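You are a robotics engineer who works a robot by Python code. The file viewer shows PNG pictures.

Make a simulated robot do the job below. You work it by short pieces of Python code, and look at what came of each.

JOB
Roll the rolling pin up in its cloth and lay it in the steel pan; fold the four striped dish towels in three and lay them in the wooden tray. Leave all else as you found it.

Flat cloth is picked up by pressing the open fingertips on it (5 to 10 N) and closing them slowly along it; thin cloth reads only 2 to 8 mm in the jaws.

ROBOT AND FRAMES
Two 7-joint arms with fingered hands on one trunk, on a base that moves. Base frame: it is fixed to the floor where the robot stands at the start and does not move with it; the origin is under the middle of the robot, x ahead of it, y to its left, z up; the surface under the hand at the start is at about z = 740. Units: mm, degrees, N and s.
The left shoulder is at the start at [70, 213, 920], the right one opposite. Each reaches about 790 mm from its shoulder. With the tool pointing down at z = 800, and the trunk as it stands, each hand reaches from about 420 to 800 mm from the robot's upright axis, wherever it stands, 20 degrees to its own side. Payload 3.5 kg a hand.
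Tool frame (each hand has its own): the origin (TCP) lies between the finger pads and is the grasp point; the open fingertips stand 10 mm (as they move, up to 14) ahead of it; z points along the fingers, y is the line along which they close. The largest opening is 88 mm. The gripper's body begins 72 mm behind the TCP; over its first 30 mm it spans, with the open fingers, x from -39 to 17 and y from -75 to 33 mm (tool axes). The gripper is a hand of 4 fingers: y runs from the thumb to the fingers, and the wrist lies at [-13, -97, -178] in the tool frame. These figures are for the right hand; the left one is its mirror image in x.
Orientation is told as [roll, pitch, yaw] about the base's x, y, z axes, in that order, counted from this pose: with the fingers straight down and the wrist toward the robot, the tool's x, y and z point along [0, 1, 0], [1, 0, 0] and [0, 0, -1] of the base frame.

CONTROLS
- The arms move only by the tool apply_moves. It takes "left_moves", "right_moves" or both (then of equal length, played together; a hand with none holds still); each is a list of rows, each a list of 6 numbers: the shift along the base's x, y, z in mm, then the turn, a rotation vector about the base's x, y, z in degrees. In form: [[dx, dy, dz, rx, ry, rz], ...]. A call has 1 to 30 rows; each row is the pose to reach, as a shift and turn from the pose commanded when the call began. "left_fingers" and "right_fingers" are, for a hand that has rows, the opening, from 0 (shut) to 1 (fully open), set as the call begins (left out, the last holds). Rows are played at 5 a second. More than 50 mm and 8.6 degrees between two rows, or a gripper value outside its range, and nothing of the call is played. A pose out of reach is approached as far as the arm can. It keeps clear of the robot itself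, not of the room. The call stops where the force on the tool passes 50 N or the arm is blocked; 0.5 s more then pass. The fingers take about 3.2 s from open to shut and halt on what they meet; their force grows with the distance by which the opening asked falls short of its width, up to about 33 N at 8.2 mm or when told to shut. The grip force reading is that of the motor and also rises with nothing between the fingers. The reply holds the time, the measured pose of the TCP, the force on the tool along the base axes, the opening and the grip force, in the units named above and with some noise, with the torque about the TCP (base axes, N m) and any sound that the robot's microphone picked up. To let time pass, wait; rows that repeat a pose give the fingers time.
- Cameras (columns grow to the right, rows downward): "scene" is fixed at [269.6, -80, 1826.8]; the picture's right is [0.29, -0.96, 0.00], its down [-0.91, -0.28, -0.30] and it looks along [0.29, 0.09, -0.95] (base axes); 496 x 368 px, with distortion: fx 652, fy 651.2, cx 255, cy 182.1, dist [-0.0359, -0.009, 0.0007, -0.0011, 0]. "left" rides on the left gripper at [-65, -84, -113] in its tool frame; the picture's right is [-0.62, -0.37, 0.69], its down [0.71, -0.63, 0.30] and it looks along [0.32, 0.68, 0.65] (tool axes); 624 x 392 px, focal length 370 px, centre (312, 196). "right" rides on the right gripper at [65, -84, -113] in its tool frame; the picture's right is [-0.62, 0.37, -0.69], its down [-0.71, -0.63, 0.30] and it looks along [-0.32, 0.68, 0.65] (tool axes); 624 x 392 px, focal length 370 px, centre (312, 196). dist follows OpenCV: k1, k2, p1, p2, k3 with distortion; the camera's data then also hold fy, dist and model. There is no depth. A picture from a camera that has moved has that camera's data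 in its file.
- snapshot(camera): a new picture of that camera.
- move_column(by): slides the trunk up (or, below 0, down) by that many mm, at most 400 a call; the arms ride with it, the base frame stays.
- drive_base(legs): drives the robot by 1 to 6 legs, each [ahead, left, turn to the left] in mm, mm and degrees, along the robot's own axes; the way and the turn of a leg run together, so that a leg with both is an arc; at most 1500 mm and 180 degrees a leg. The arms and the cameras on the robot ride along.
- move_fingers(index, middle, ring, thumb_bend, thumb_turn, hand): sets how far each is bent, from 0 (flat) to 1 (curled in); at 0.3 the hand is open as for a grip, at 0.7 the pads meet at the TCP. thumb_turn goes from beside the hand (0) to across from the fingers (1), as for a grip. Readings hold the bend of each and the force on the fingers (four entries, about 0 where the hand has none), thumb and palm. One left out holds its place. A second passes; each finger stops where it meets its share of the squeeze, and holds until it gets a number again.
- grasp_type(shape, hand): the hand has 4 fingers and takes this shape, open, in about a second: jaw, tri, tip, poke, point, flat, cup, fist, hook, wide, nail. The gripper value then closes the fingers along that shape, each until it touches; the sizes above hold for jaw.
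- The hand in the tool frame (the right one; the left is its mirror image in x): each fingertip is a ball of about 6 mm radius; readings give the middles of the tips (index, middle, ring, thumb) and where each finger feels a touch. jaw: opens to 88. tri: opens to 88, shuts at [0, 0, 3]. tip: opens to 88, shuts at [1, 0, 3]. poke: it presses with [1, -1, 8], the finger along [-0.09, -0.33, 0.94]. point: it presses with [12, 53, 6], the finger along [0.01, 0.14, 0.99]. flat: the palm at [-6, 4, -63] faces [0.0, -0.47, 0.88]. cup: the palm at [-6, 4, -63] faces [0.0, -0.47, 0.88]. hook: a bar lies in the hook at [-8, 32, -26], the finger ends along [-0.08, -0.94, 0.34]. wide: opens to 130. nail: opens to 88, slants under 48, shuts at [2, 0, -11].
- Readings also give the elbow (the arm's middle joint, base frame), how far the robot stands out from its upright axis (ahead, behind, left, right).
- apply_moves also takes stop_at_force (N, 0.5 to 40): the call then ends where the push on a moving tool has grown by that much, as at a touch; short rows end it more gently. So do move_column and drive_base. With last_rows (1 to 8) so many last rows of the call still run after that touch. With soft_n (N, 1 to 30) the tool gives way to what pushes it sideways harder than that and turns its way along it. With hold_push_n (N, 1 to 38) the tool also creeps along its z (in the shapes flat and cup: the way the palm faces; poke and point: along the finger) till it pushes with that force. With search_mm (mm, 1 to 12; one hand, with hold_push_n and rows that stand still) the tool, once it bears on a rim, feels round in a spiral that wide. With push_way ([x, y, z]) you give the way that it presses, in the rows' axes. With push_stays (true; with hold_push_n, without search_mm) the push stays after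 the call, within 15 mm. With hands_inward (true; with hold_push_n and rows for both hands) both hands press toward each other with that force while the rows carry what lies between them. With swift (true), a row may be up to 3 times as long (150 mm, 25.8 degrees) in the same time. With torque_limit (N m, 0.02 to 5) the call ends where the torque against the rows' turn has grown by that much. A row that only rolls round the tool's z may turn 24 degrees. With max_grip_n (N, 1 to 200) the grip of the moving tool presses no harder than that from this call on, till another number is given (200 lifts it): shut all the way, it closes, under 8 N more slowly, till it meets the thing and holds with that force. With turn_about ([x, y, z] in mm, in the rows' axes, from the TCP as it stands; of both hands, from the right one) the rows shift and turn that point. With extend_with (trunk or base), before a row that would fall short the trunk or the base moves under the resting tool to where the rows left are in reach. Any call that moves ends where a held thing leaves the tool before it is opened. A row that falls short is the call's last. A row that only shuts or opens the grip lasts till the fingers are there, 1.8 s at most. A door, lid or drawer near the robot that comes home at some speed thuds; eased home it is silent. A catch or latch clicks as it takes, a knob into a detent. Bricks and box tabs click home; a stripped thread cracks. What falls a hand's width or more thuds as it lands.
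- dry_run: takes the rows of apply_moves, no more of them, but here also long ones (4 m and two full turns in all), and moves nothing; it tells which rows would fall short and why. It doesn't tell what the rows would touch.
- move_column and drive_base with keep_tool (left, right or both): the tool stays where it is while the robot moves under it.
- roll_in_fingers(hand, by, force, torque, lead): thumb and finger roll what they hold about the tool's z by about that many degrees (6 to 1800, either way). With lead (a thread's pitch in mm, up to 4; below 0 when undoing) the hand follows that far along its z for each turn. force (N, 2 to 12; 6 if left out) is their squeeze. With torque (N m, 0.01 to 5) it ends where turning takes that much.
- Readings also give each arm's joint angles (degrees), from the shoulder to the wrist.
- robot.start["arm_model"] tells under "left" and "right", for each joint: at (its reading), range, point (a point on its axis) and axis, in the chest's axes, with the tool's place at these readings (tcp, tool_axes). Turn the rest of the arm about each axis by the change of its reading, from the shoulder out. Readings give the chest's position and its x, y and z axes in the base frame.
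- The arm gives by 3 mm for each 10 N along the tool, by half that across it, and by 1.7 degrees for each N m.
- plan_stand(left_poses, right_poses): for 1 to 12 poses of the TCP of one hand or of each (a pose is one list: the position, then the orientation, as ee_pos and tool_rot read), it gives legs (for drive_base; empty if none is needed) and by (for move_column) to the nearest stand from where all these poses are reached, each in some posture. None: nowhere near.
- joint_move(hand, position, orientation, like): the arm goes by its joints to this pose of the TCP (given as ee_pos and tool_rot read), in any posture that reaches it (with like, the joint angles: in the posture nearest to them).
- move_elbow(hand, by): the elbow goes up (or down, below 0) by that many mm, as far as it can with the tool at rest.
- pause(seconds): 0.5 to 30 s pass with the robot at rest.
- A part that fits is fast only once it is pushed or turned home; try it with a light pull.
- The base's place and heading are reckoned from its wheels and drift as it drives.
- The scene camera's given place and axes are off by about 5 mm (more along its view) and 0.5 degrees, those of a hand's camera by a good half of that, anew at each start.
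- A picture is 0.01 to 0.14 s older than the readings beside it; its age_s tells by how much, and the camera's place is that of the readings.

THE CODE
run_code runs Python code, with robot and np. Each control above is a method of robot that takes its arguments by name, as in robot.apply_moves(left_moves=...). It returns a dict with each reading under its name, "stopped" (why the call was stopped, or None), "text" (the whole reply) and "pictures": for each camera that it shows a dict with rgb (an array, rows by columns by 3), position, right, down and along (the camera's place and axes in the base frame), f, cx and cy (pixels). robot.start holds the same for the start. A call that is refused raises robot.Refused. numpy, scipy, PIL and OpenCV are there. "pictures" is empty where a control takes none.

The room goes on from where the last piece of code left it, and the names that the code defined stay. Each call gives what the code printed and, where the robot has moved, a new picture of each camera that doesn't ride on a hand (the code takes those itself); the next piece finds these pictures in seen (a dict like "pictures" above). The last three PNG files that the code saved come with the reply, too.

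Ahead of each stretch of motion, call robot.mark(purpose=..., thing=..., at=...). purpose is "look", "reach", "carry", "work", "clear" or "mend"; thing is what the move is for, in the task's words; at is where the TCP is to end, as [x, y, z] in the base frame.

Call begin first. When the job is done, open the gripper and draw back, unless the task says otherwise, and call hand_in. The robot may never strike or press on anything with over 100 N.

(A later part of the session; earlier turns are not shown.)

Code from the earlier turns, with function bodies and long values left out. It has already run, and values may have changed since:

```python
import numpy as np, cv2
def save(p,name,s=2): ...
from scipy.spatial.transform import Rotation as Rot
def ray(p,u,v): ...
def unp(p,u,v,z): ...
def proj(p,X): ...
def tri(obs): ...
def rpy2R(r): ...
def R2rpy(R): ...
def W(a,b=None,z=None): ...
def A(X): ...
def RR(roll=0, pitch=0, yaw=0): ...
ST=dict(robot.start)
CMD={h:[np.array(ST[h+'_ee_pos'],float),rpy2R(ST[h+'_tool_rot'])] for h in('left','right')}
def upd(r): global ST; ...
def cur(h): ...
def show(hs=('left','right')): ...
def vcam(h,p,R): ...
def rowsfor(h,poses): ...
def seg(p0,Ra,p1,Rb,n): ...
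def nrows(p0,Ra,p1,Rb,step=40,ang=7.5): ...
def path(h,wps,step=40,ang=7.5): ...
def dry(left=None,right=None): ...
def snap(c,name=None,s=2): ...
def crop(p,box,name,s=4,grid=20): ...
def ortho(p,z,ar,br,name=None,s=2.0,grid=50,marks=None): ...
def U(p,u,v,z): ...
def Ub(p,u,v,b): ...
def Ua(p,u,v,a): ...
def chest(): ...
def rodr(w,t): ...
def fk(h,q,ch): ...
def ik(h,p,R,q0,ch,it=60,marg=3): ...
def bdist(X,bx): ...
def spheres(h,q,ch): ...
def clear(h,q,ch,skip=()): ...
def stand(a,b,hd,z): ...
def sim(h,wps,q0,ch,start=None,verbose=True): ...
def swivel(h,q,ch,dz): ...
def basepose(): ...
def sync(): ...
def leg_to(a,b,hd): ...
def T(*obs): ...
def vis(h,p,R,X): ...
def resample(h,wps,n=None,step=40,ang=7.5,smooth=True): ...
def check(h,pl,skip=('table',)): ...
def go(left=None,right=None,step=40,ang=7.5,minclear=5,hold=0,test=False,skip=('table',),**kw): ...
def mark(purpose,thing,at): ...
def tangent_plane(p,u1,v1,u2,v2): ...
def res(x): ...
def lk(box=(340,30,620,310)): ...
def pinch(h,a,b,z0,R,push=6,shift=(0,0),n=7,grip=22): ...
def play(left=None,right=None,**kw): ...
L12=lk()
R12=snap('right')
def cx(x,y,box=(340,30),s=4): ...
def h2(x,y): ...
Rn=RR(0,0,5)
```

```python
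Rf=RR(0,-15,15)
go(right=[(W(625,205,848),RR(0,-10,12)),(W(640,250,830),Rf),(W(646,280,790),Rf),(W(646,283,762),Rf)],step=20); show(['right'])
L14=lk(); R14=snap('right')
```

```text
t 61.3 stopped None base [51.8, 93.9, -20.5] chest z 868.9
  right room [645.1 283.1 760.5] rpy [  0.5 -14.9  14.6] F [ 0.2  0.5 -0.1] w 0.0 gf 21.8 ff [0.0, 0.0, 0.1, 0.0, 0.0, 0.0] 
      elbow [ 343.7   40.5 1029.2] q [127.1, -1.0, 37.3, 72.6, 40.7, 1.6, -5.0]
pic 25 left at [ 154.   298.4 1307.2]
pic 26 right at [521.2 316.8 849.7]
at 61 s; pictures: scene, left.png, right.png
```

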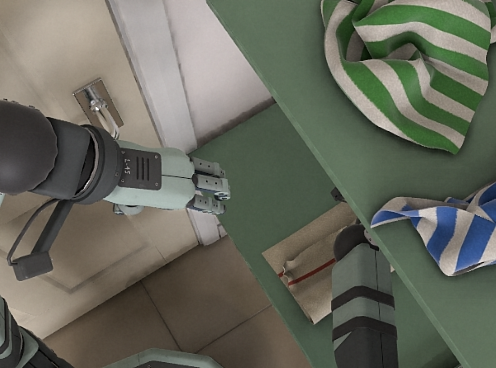

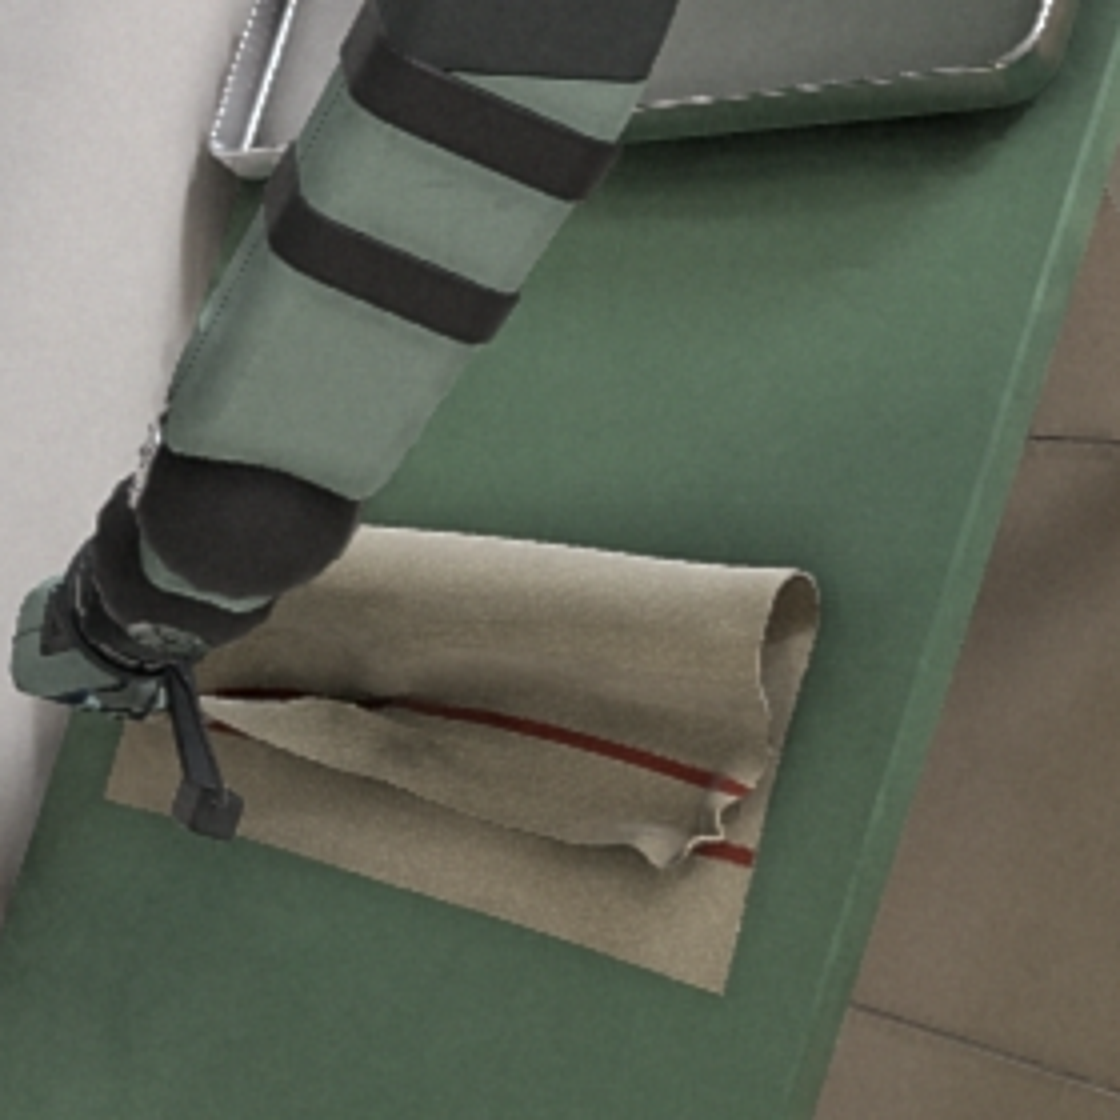

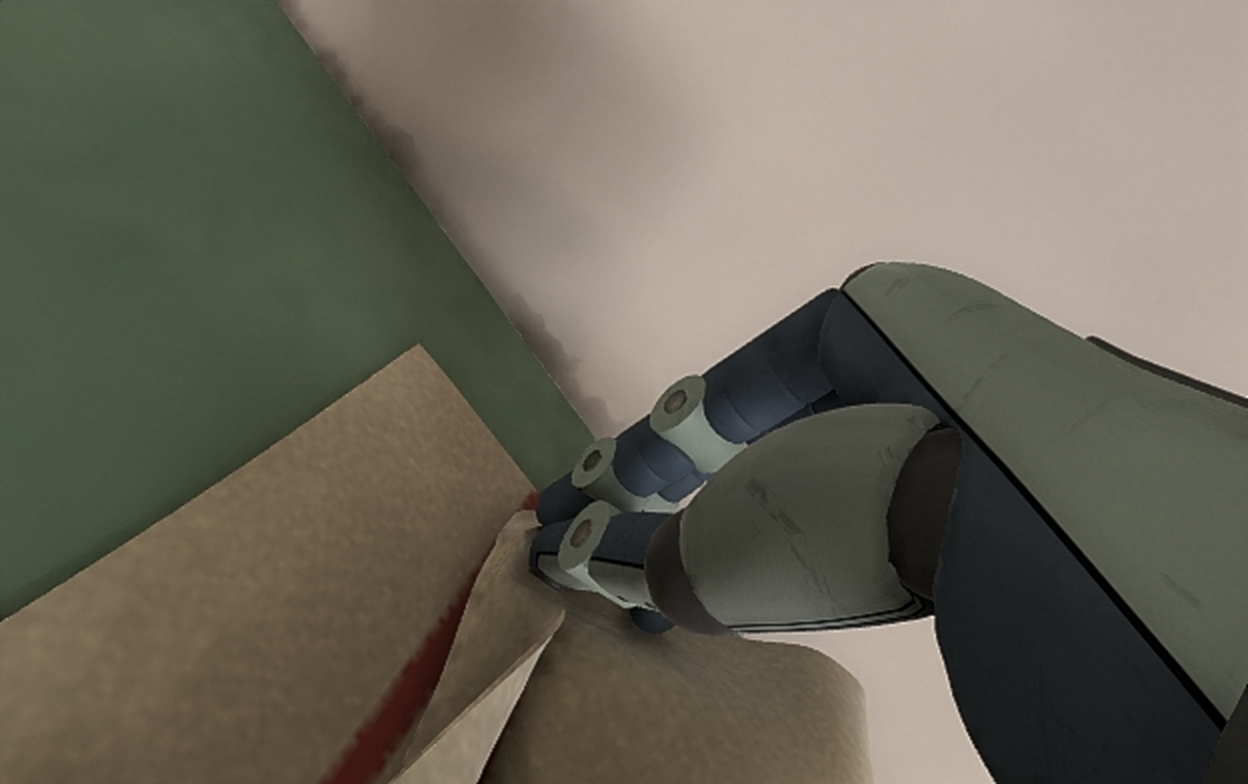

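```python
mark('clear','far corner of the cloth',(640,280,800))
play(right=[tuple(CMD['right'])],right_fingers=0.24)
Rfl=RR(0,-28,92)
mark('reach','rolling pin in its cloth',(515,190,760))
go(right=[(W(640,284,795),Rf),(W(600,260,822),RR(0,-20,35)),(W(518,195,805),Rfl)],step=35,ang=8.3)
r=upd(robot.grasp_type(shape='flat',hand='right')); show(['right'])
p,R=cur('right'); print(ST['right_fingertips'],ST['right_bend']); print(A(p+np.array(ST['right_fingertips'])@R.T))
L15=lk(); R15=snap('right'); ortho(L15,760,(330,730),(100,400),'a.png',s=2.5)
```

```text
t 66.8 stopped None base [51.8, 93.9, -20.5] chest z 869.0
  right room [517.4 195.4 803.8] rpy [  0.1 -28.1  91.8] F [0.1 0.3 0.2] w 80.6 gf 0.1 ff [0.1, 0.0, 0.0, 0.0, 0.0, 0.1] 
      elbow [ 352.6 -183.1 1013.2] q [135.4, 42.8, 30.7, 98.3, -15.7, -32.4, -71.9]
[[8.9, 78.9, -18.2], [-8.5, 82.3, -10.3], [-27.2, 76.5, -14.7], [40.0, 43.7, -38.1]] [0.02, 0.06, 0.05, 0.34, 0.17]
[[506.6 256.1 857. ]
 [523.8 263.4 851.6]
 [542.7 256.8 852.8]
 [476.8 214.7 858.1]]
pic 27 left at [ 154.7  297.4 1307. ]
pic 28 right at [455.7  65.9 864.5]
at 67 s; pictures: scene, left.png, right.png, a.png
```

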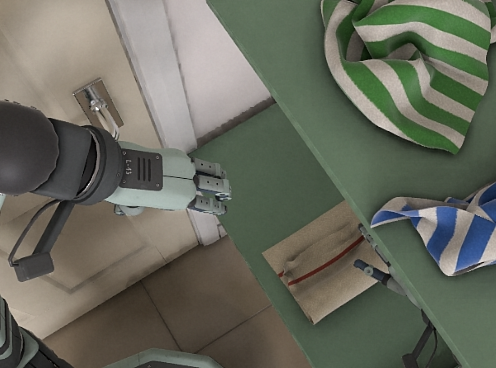

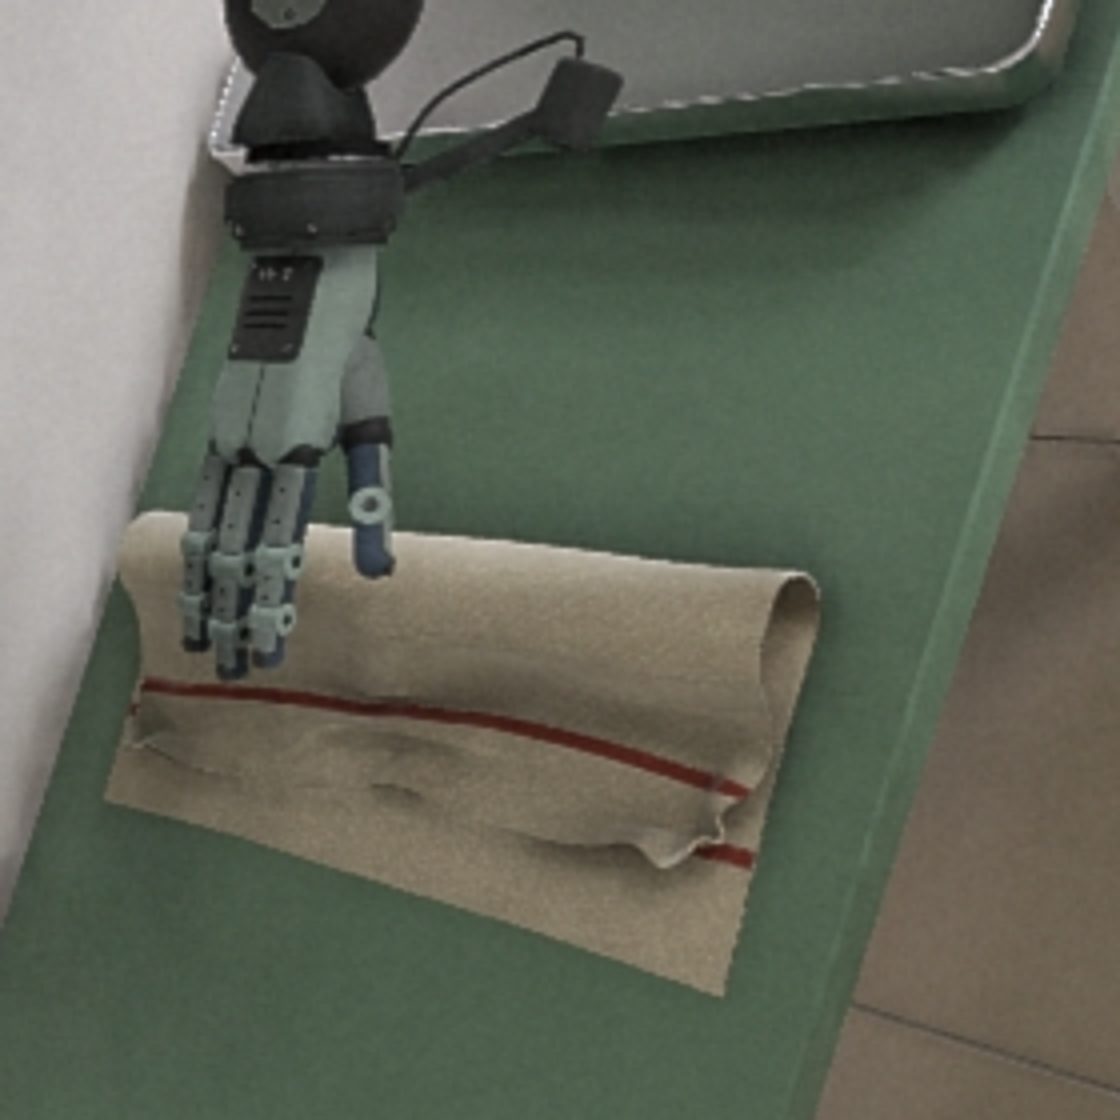

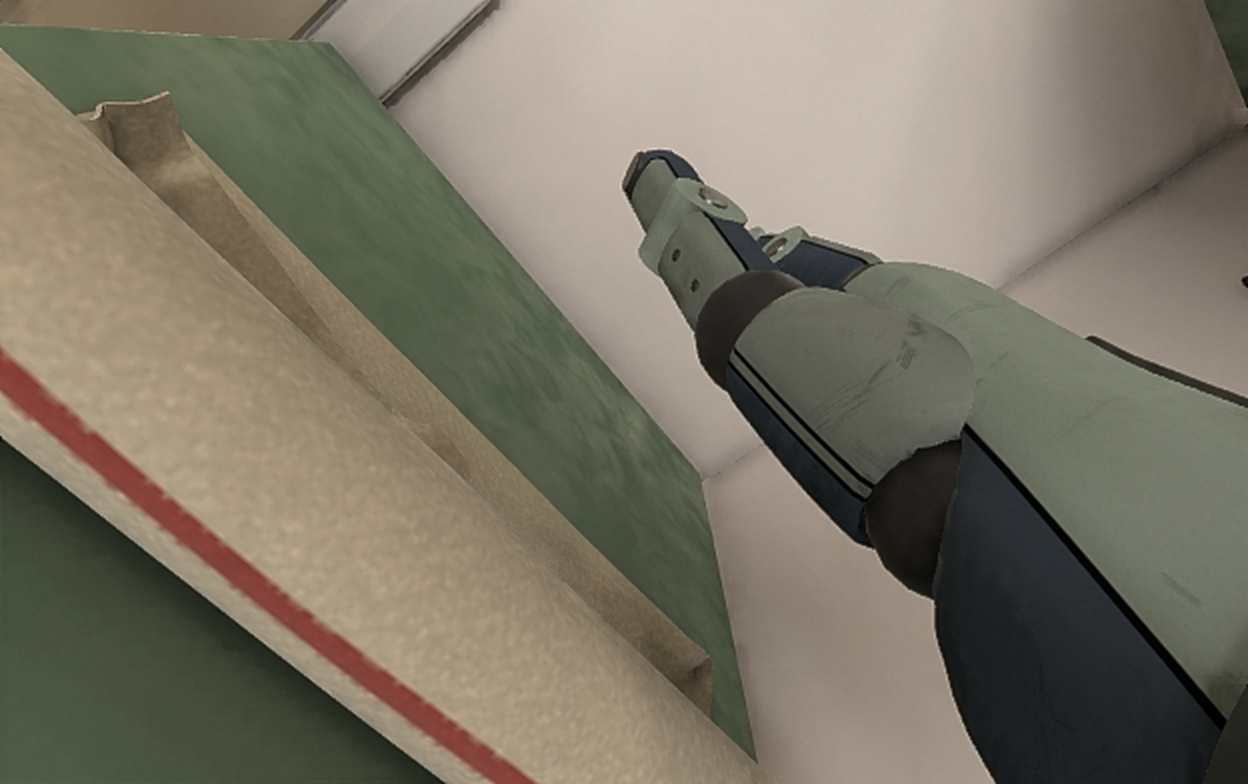

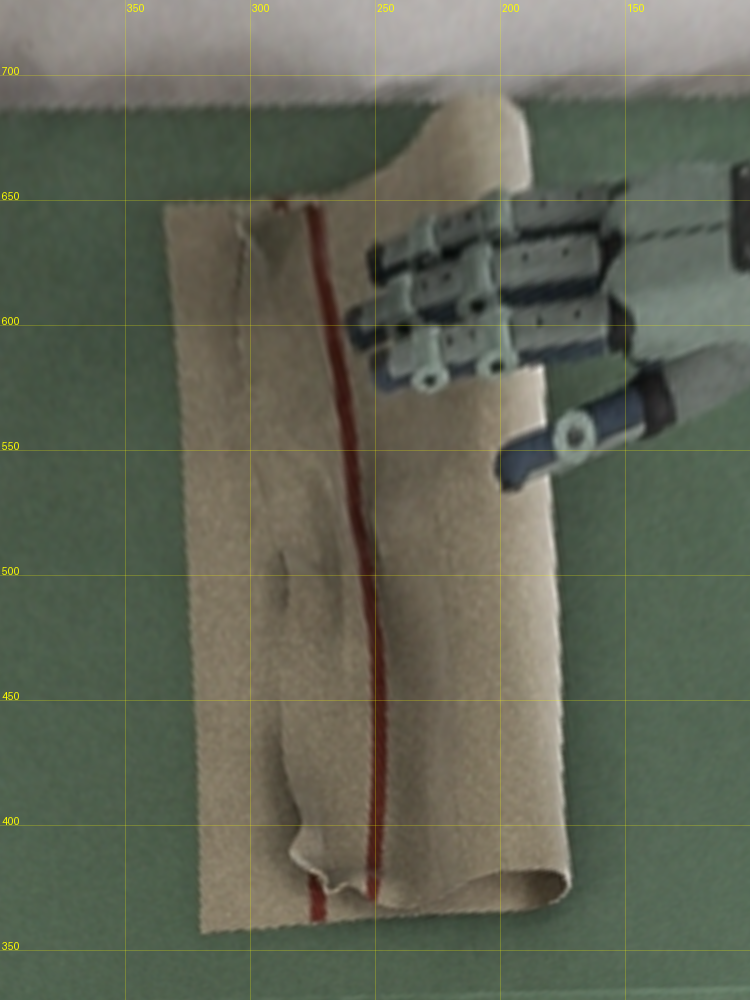

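```python
Rfl=RR(0,-30,93)
mark('reach','rolling pin in its cloth',(515,212,730))
go(right=[(W(514,212,752),Rfl)],step=25)
r=go(right=[(W(514,212,718),Rfl)],step=5,stop_at_force=3); show(['right'])
p=A(CMD['right'][0]); z0=p[2]; print([ (k,ST[k]) for k in ST if 'right' in k and ('touch' in k or 'feel' in k)])
pl=[(W(514+6.5*t,212-122*t,z0+7*t),Rfl) for t in np.arange(1,14)/13]
print(check('right',pl),dry(right=pl))
L16=lk()
```

```text
STOPPED stopped in row 6 (right hand): the force on the tool changed by as much as was asked; the commanded pose now lies on the row's line, as far along as the tool got
t 69.7 stopped stopped in row 6 (right hand): the force on the tool changed by as much as was asked; the commanded pose now lies on the row's line, as far along as the tool got base [51.8, 93.9, -20.5] chest z 869.0
  right room [512.2 212.2 730.7] rpy [  0.5 -29.7  92.6] F [ 0.3 -0.   1.2] w 80.6 gf 0.1 ff [0.0, 0.1, 0.1, 0.1, 0.0, 0.0] 
      elbow [ 378.3 -164.4  977.9] q [123.7, 40.6, 30.3, 97.7, -22.2, -26.6, -77.8]
[('right_touch', [None, [-8.9, 0.6, 11.2], None, None])]
(np.float64(0.23127859716209503), (54, 'pipes', 'fore'), array([136.,  56.,  17.,  99., -21., -42., -85.])) every row is in reach
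pic 29 left at [ 154.7  297.5 1307. ]
at 70 s; pictures: scene, left.png
```

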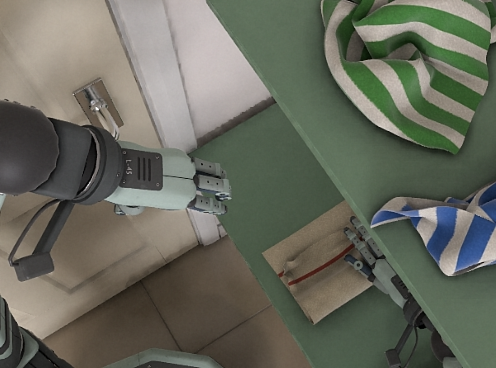

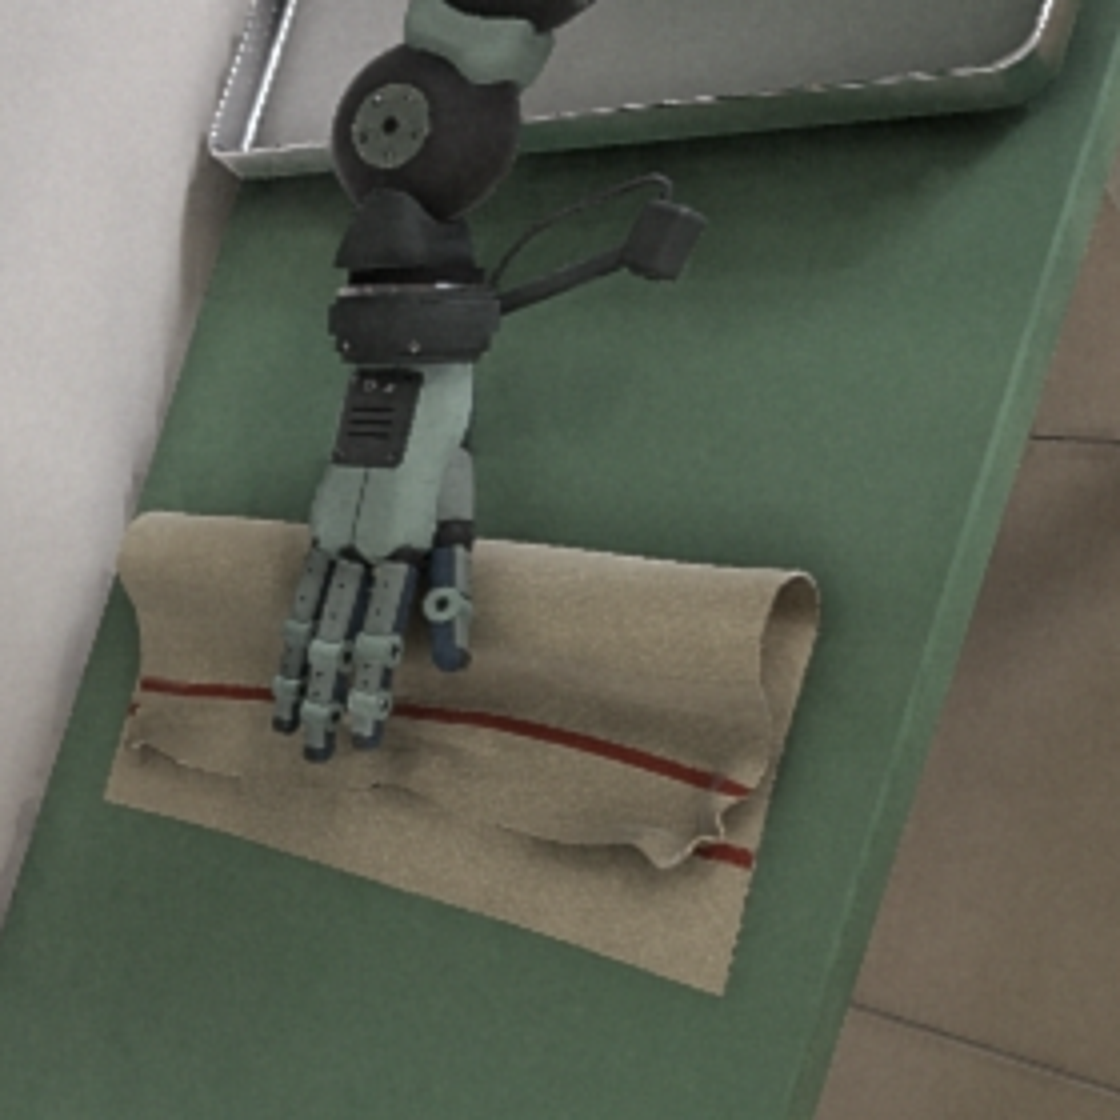

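```python
mark('work','rolling pin in its cloth',(520,92,z0+7))
p=A(CMD['right'][0])
pl=[(W(p[0]+6*t,p[1]-118*t,p[2]-1+7*t),Rfl) for t in np.arange(1,15)/14]
r=play(right=pl,hold_push_n=4); show(['right']); print(ST['right_touch'],ST['right_fingertips'])
L17=lk(); R17=snap('right'); ortho(L17,760,(330,730),(50,400),'a.png',s=2.5)
```

```text
t 73.0 stopped None base [51.8, 93.9, -20.5] chest z 869.1
  right room [519.1  93.9 726.8] rpy [  0.3 -30.4  92.7] F [ 0.1 -0.1  3.8] w 0.0 gf 0.0 ff [0.2, 0.1, 0.1, 0.0, 0.0, 0.0] 
      elbow [ 340.1 -239.9  971.1] q [134.0, 55.3, 16.9, 99.7, -22.4, -40.2, -85.6]
[None, [-8.9, 0.6, 11.2], None, None] [[8.8, 81.2, -21.2], [-9.2, 90.1, -16.3], [-27.1, 82.8, -20.9], [34.0, 48.4, -39.6]]
pic 30 left at [ 154.6  297.  1307.1]
pic 31 right at [460.  -39.  782.5]
at 73 s; pictures: scene, left.png, right.png, a.png
```

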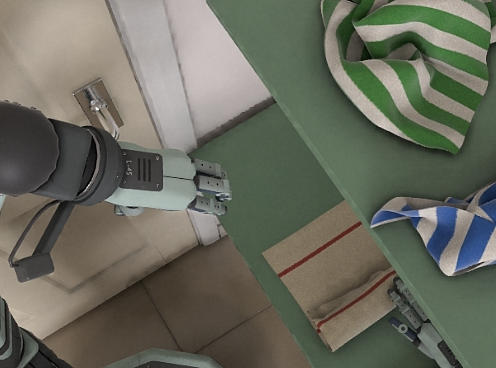

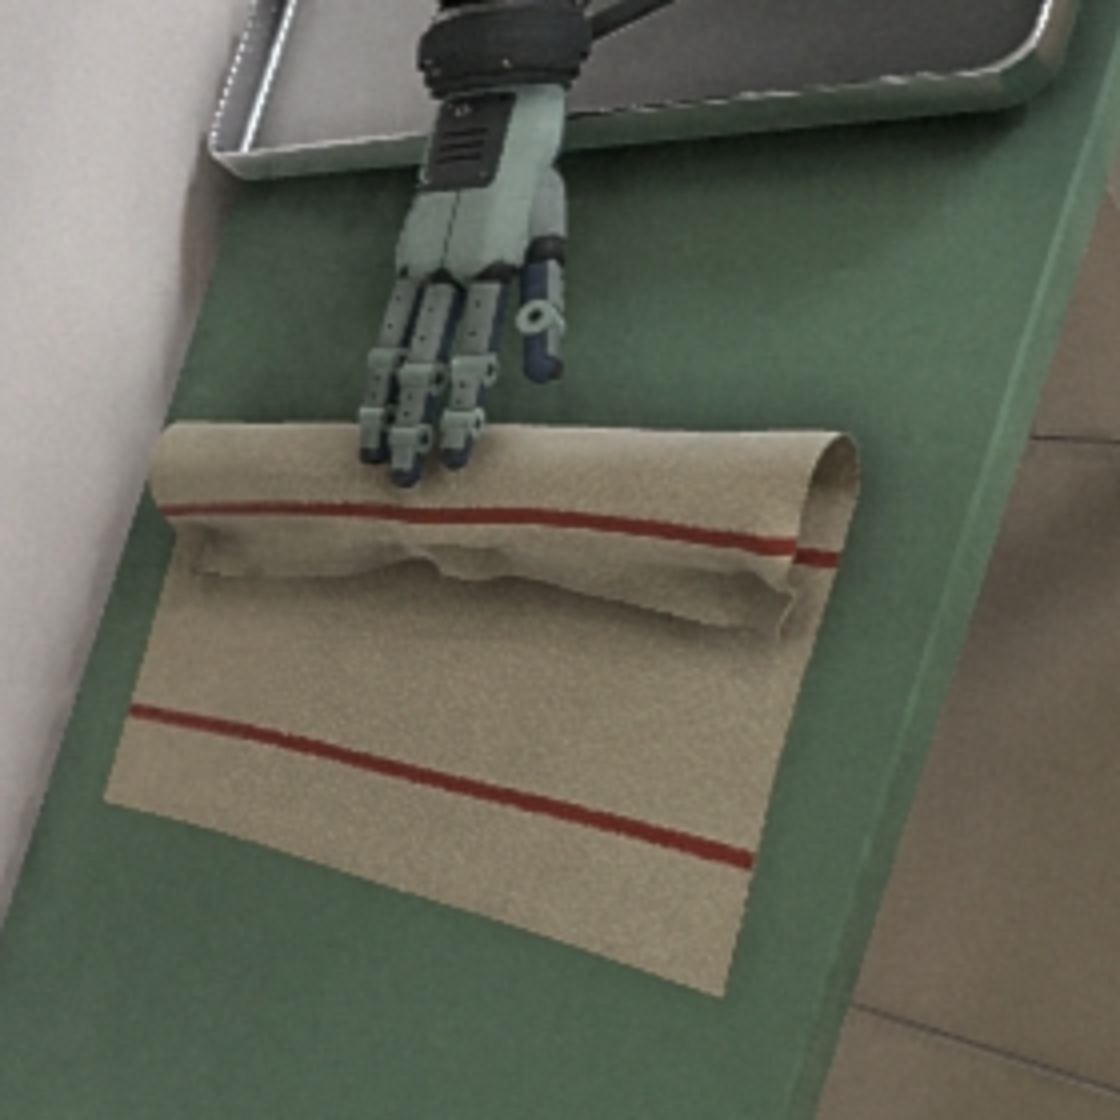

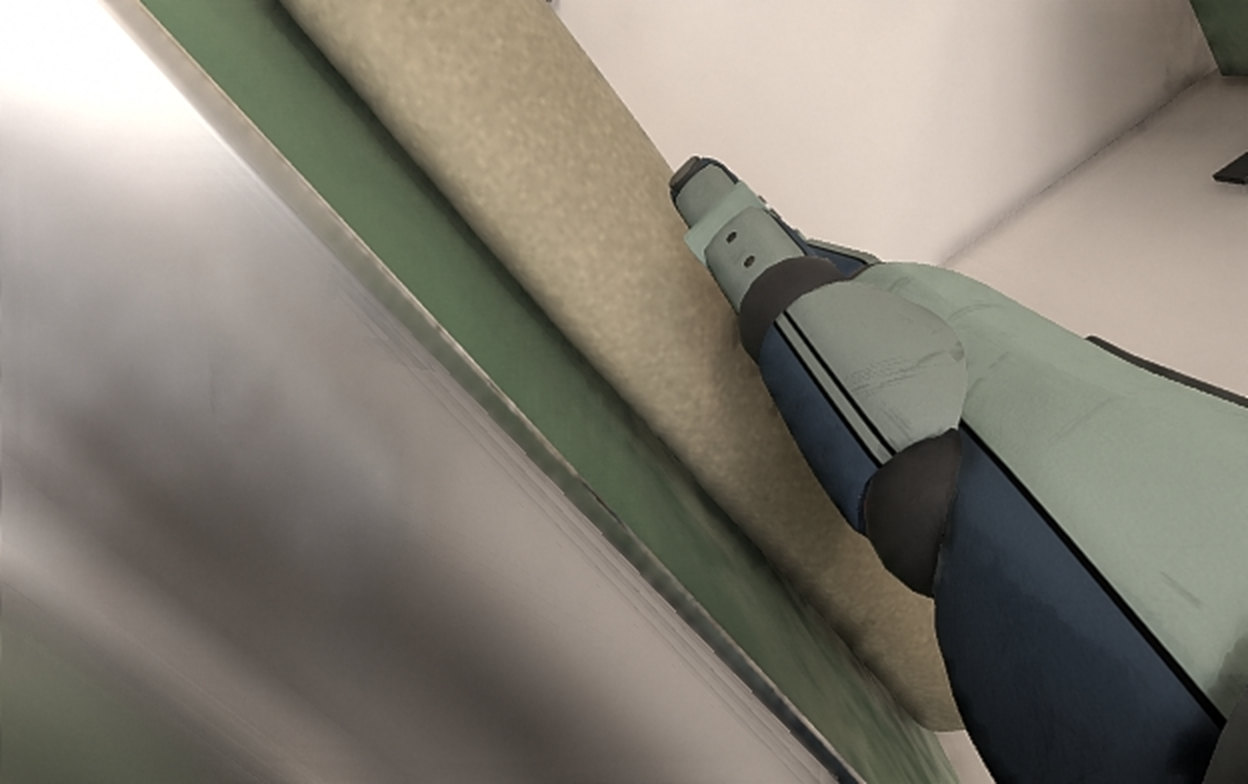

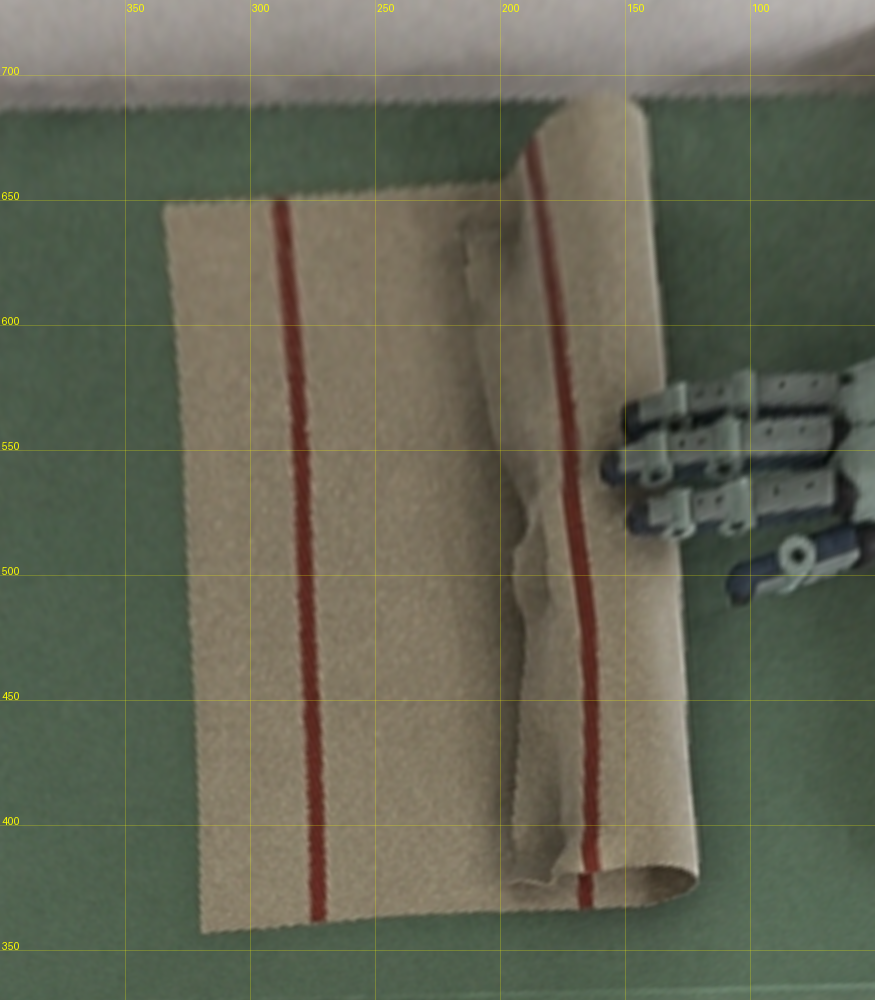

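```python
p=A(CMD['right'][0]); print(p)
mark('work','rolling pin in its cloth',(514,194,727))
pl=[(W(p[0]-5*t,p[1]+100*t,p[2]+1*t),Rfl) for t in np.arange(1,11)/10]
r=play(right=pl,hold_push_n=4); show(['right']); print(ST['right_touch'])
L18=lk(); R18=snap('right'); ortho(L18,760,(330,730),(50,400),'a.png',s=2.5)
```

```text
[519.   94.  724.9]
t 75.8 stopped None base [51.8, 93.9, -20.5] chest z 869.1
  right room [514.4 194.5 730.9] rpy [  0.5 -30.5  92.8] F [ 0.1 -1.6  9.8] w 0.0 gf 0.1 ff [0.0, 0.0, 0.0, 0.0, 0.7, 0.1] 
      elbow [ 374.2 -174.5  976.9] q [124.7, 42.4, 27.7, 97.8, -24.4, -28.6, -78.4]
[None, None, None, [28.9, 29.1, -42.4]]
pic 32 left at [ 154.1  297.  1307.2]
pic 33 right at [455.8  61.3 786.6]
at 76 s; pictures: scene, left.png, right.png, a.png
```

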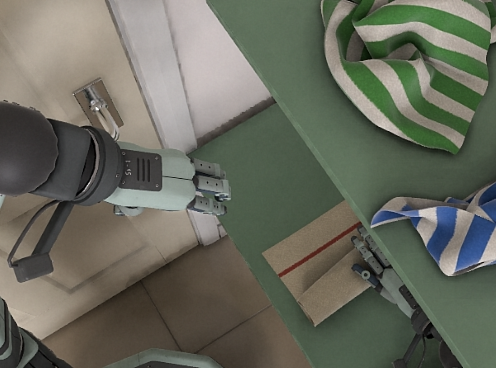

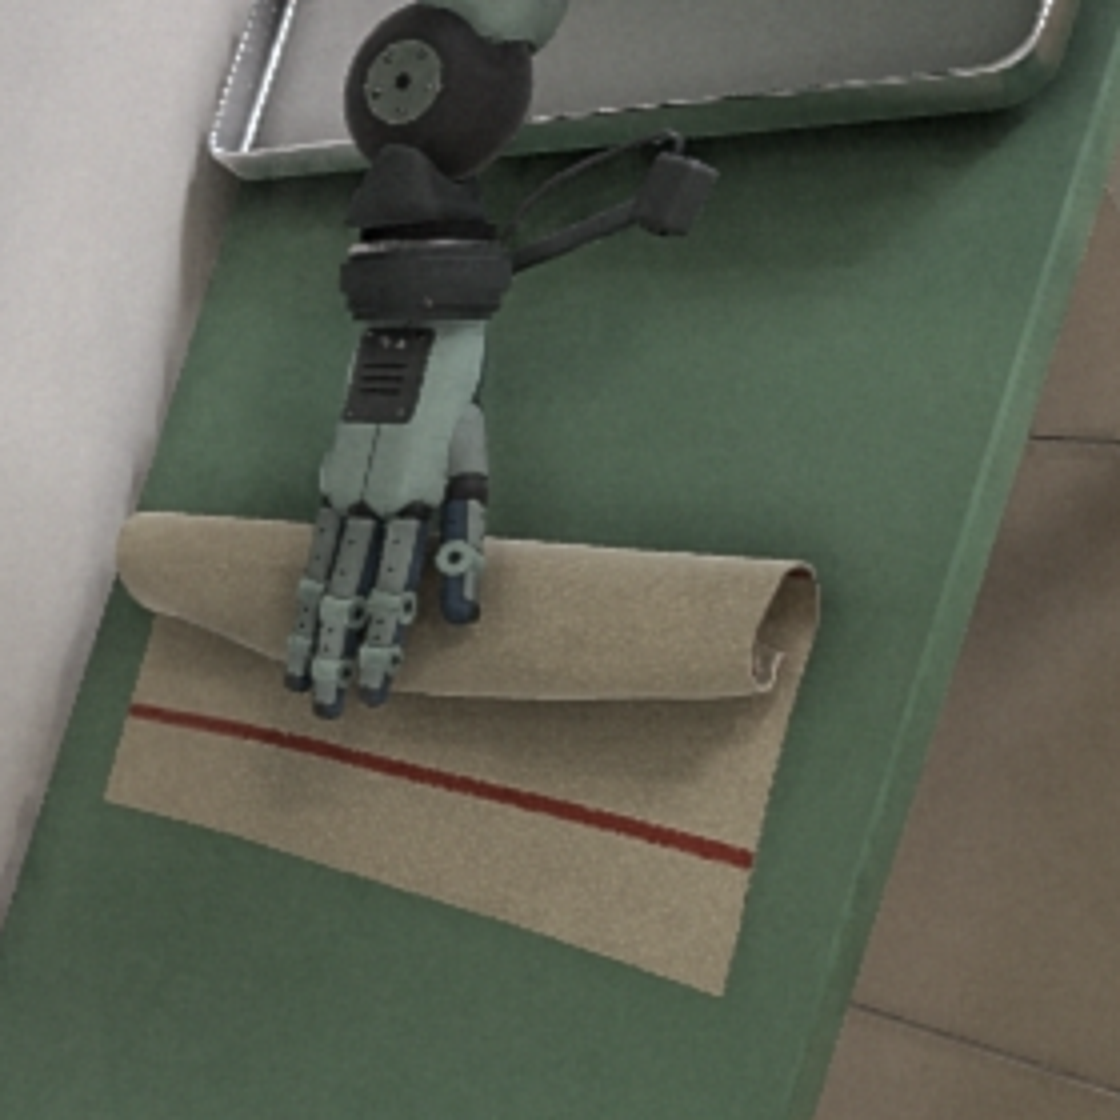

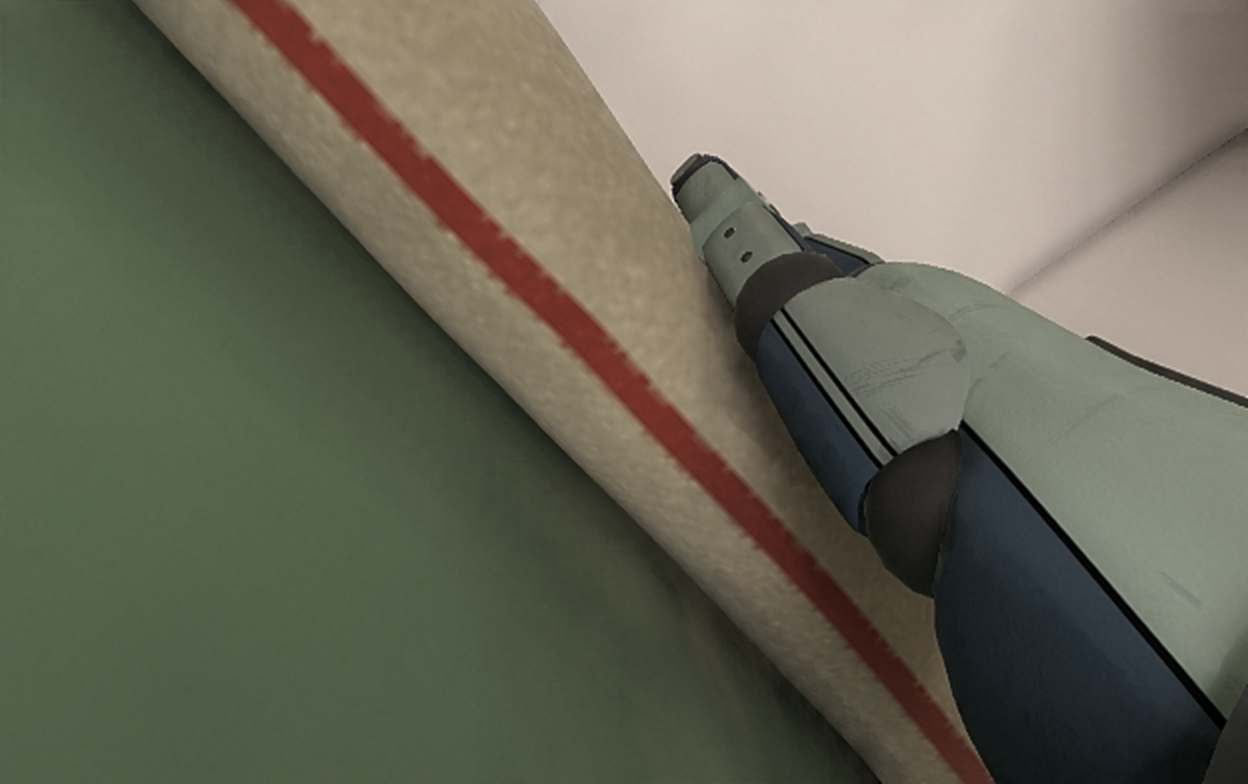

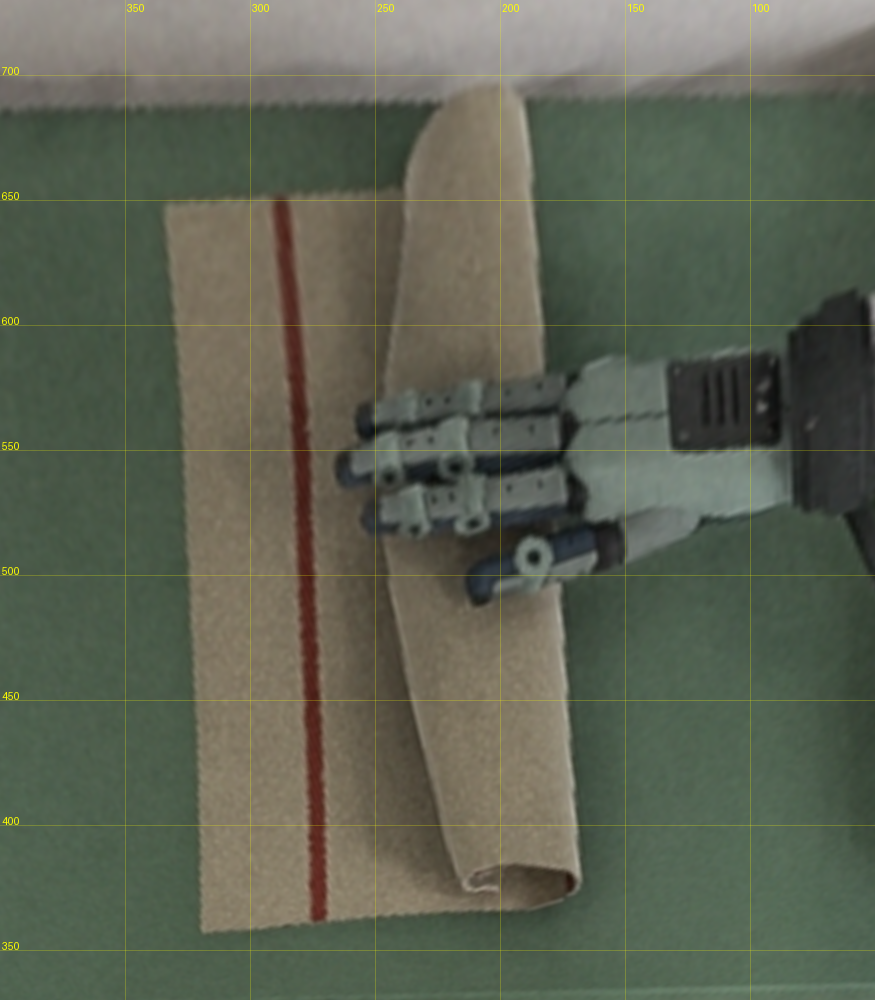

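```python
p=A(cur('right')[0]); print(p, A(CMD['right'][0]))
mark('work','rolling pin in its cloth',(510,280,733))
p0=A(CMD['right'][0])
pl=[(W(p0[0]-4.5*t,p0[1]+88*t,p0[2]+2+4*t),Rfl) for t in np.arange(1,10)/9]
r=play(right=pl,hold_push_n=5); show(['right']); print(ST['right_touch'])
L19=lk(); ortho(L19,760,(330,730),(50,400),'a.png',s=2.5)
```

```text
[514.4 194.5 730.9] [514.4 195.3 726. ]
t 78.1 stopped None base [51.8, 93.9, -20.5] chest z 869.0
  right room [509.6 282.7 732.7] rpy [  0.3 -29.8  92.8] F [-0.3  0.4  2.6] w 0.0 gf 0.0 ff [0.0, 0.0, 0.1, 0.0, 0.0, 0.0] 
      elbow [ 392.4 -106.1  978.1] q [119.2, 29.8, 35.0, 91.5, -23.2, -21.3, -71.8]
[None, None, None, [28.9, 29.1, -42.4]]
pic 34 left at [ 154.6  298.  1307. ]
at 78 s; pictures: scene, left.png, a.png
```

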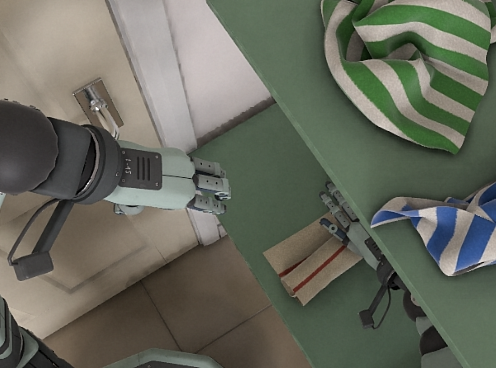

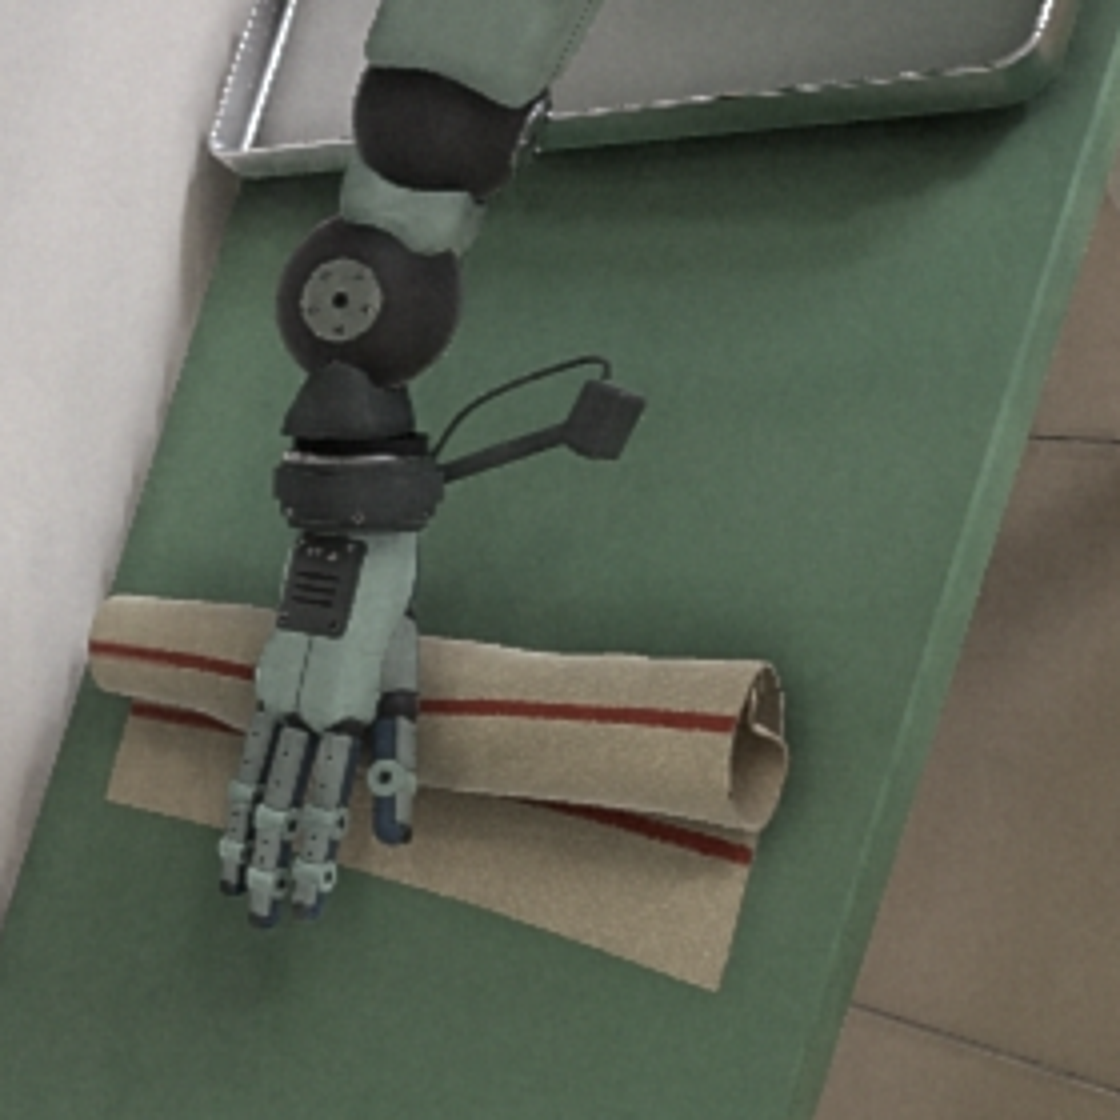

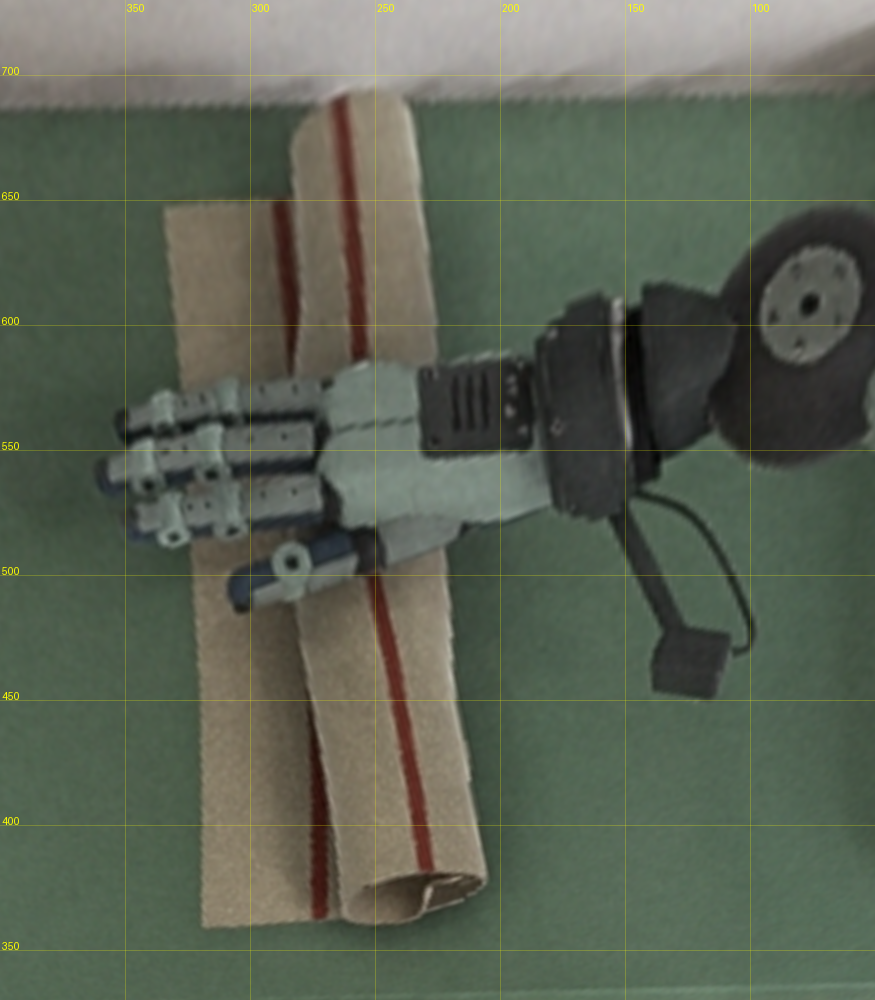

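```python
mark('reach','rolling pin in its cloth',(514,195,732))
go(right=[(W(510,280,750),Rfl),(W(513,215,756),Rfl),(W(514,196,746),Rfl)],step=30)
r=go(right=[(W(514,195,722),Rfl)],step=5,stop_at_force=3); show(['right'])
p0=A(CMD['right'][0])
mark('work','rolling pin in its cloth',(506,347,735))
pl=[(W(p0[0]-8*t,p0[1]+152*t,p0[2]-1.5+5*min(1,t*1.5)),Rfl) for t in np.arange(1,16)/15]
r=play(right=pl,hold_push_n=4); show(['right'])
L20=lk(); ortho(L20,760,(330,730),(100,450),'a.png',s=2.5)
```

```text
STOPPED stopped in row 5 (right hand): the force on the tool changed by as much as was asked; the commanded pose now lies on the row's line, as far along as the tool got
t 81.2 stopped stopped in row 5 (right hand): the force on the tool changed by as much as was asked; the commanded pose now lies on the row's line, as far along as the tool got base [51.8, 93.9, -20.5] chest z 869.1
  right room [513.8 195.4 726.5] rpy [  0.2 -30.2  92.9] F [0.3 0.7 2.9] w 0.0 gf 0.1 ff [0.0, 0.0, 0.1, 0.0, 0.0, 0.1] 
      elbow [ 375. -171.  980.] q [125.0, 41.5, 26.2, 98.2, -25.6, -27.6, -78.3]
t 84.9 stopped None base [51.8, 93.9, -20.5] chest z 869.1
  right room [505.5 347.9 733.7] rpy [  0.4 -29.8  92.8] F [-1.3  0.2  4.8] w 0.0 gf 0.1 ff [0.0, 0.0, 0.0, 0.0, 0.0, 0.1] 
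      elbow [397.  -51.2 970.2] q [115.3, 19.7, 38.7, 83.0, -22.9, -18.6, -66.2]
pic 35 left at [ 153.8  297.9 1307.1]
at 85 s; pictures: scene, left.png, a.png
```

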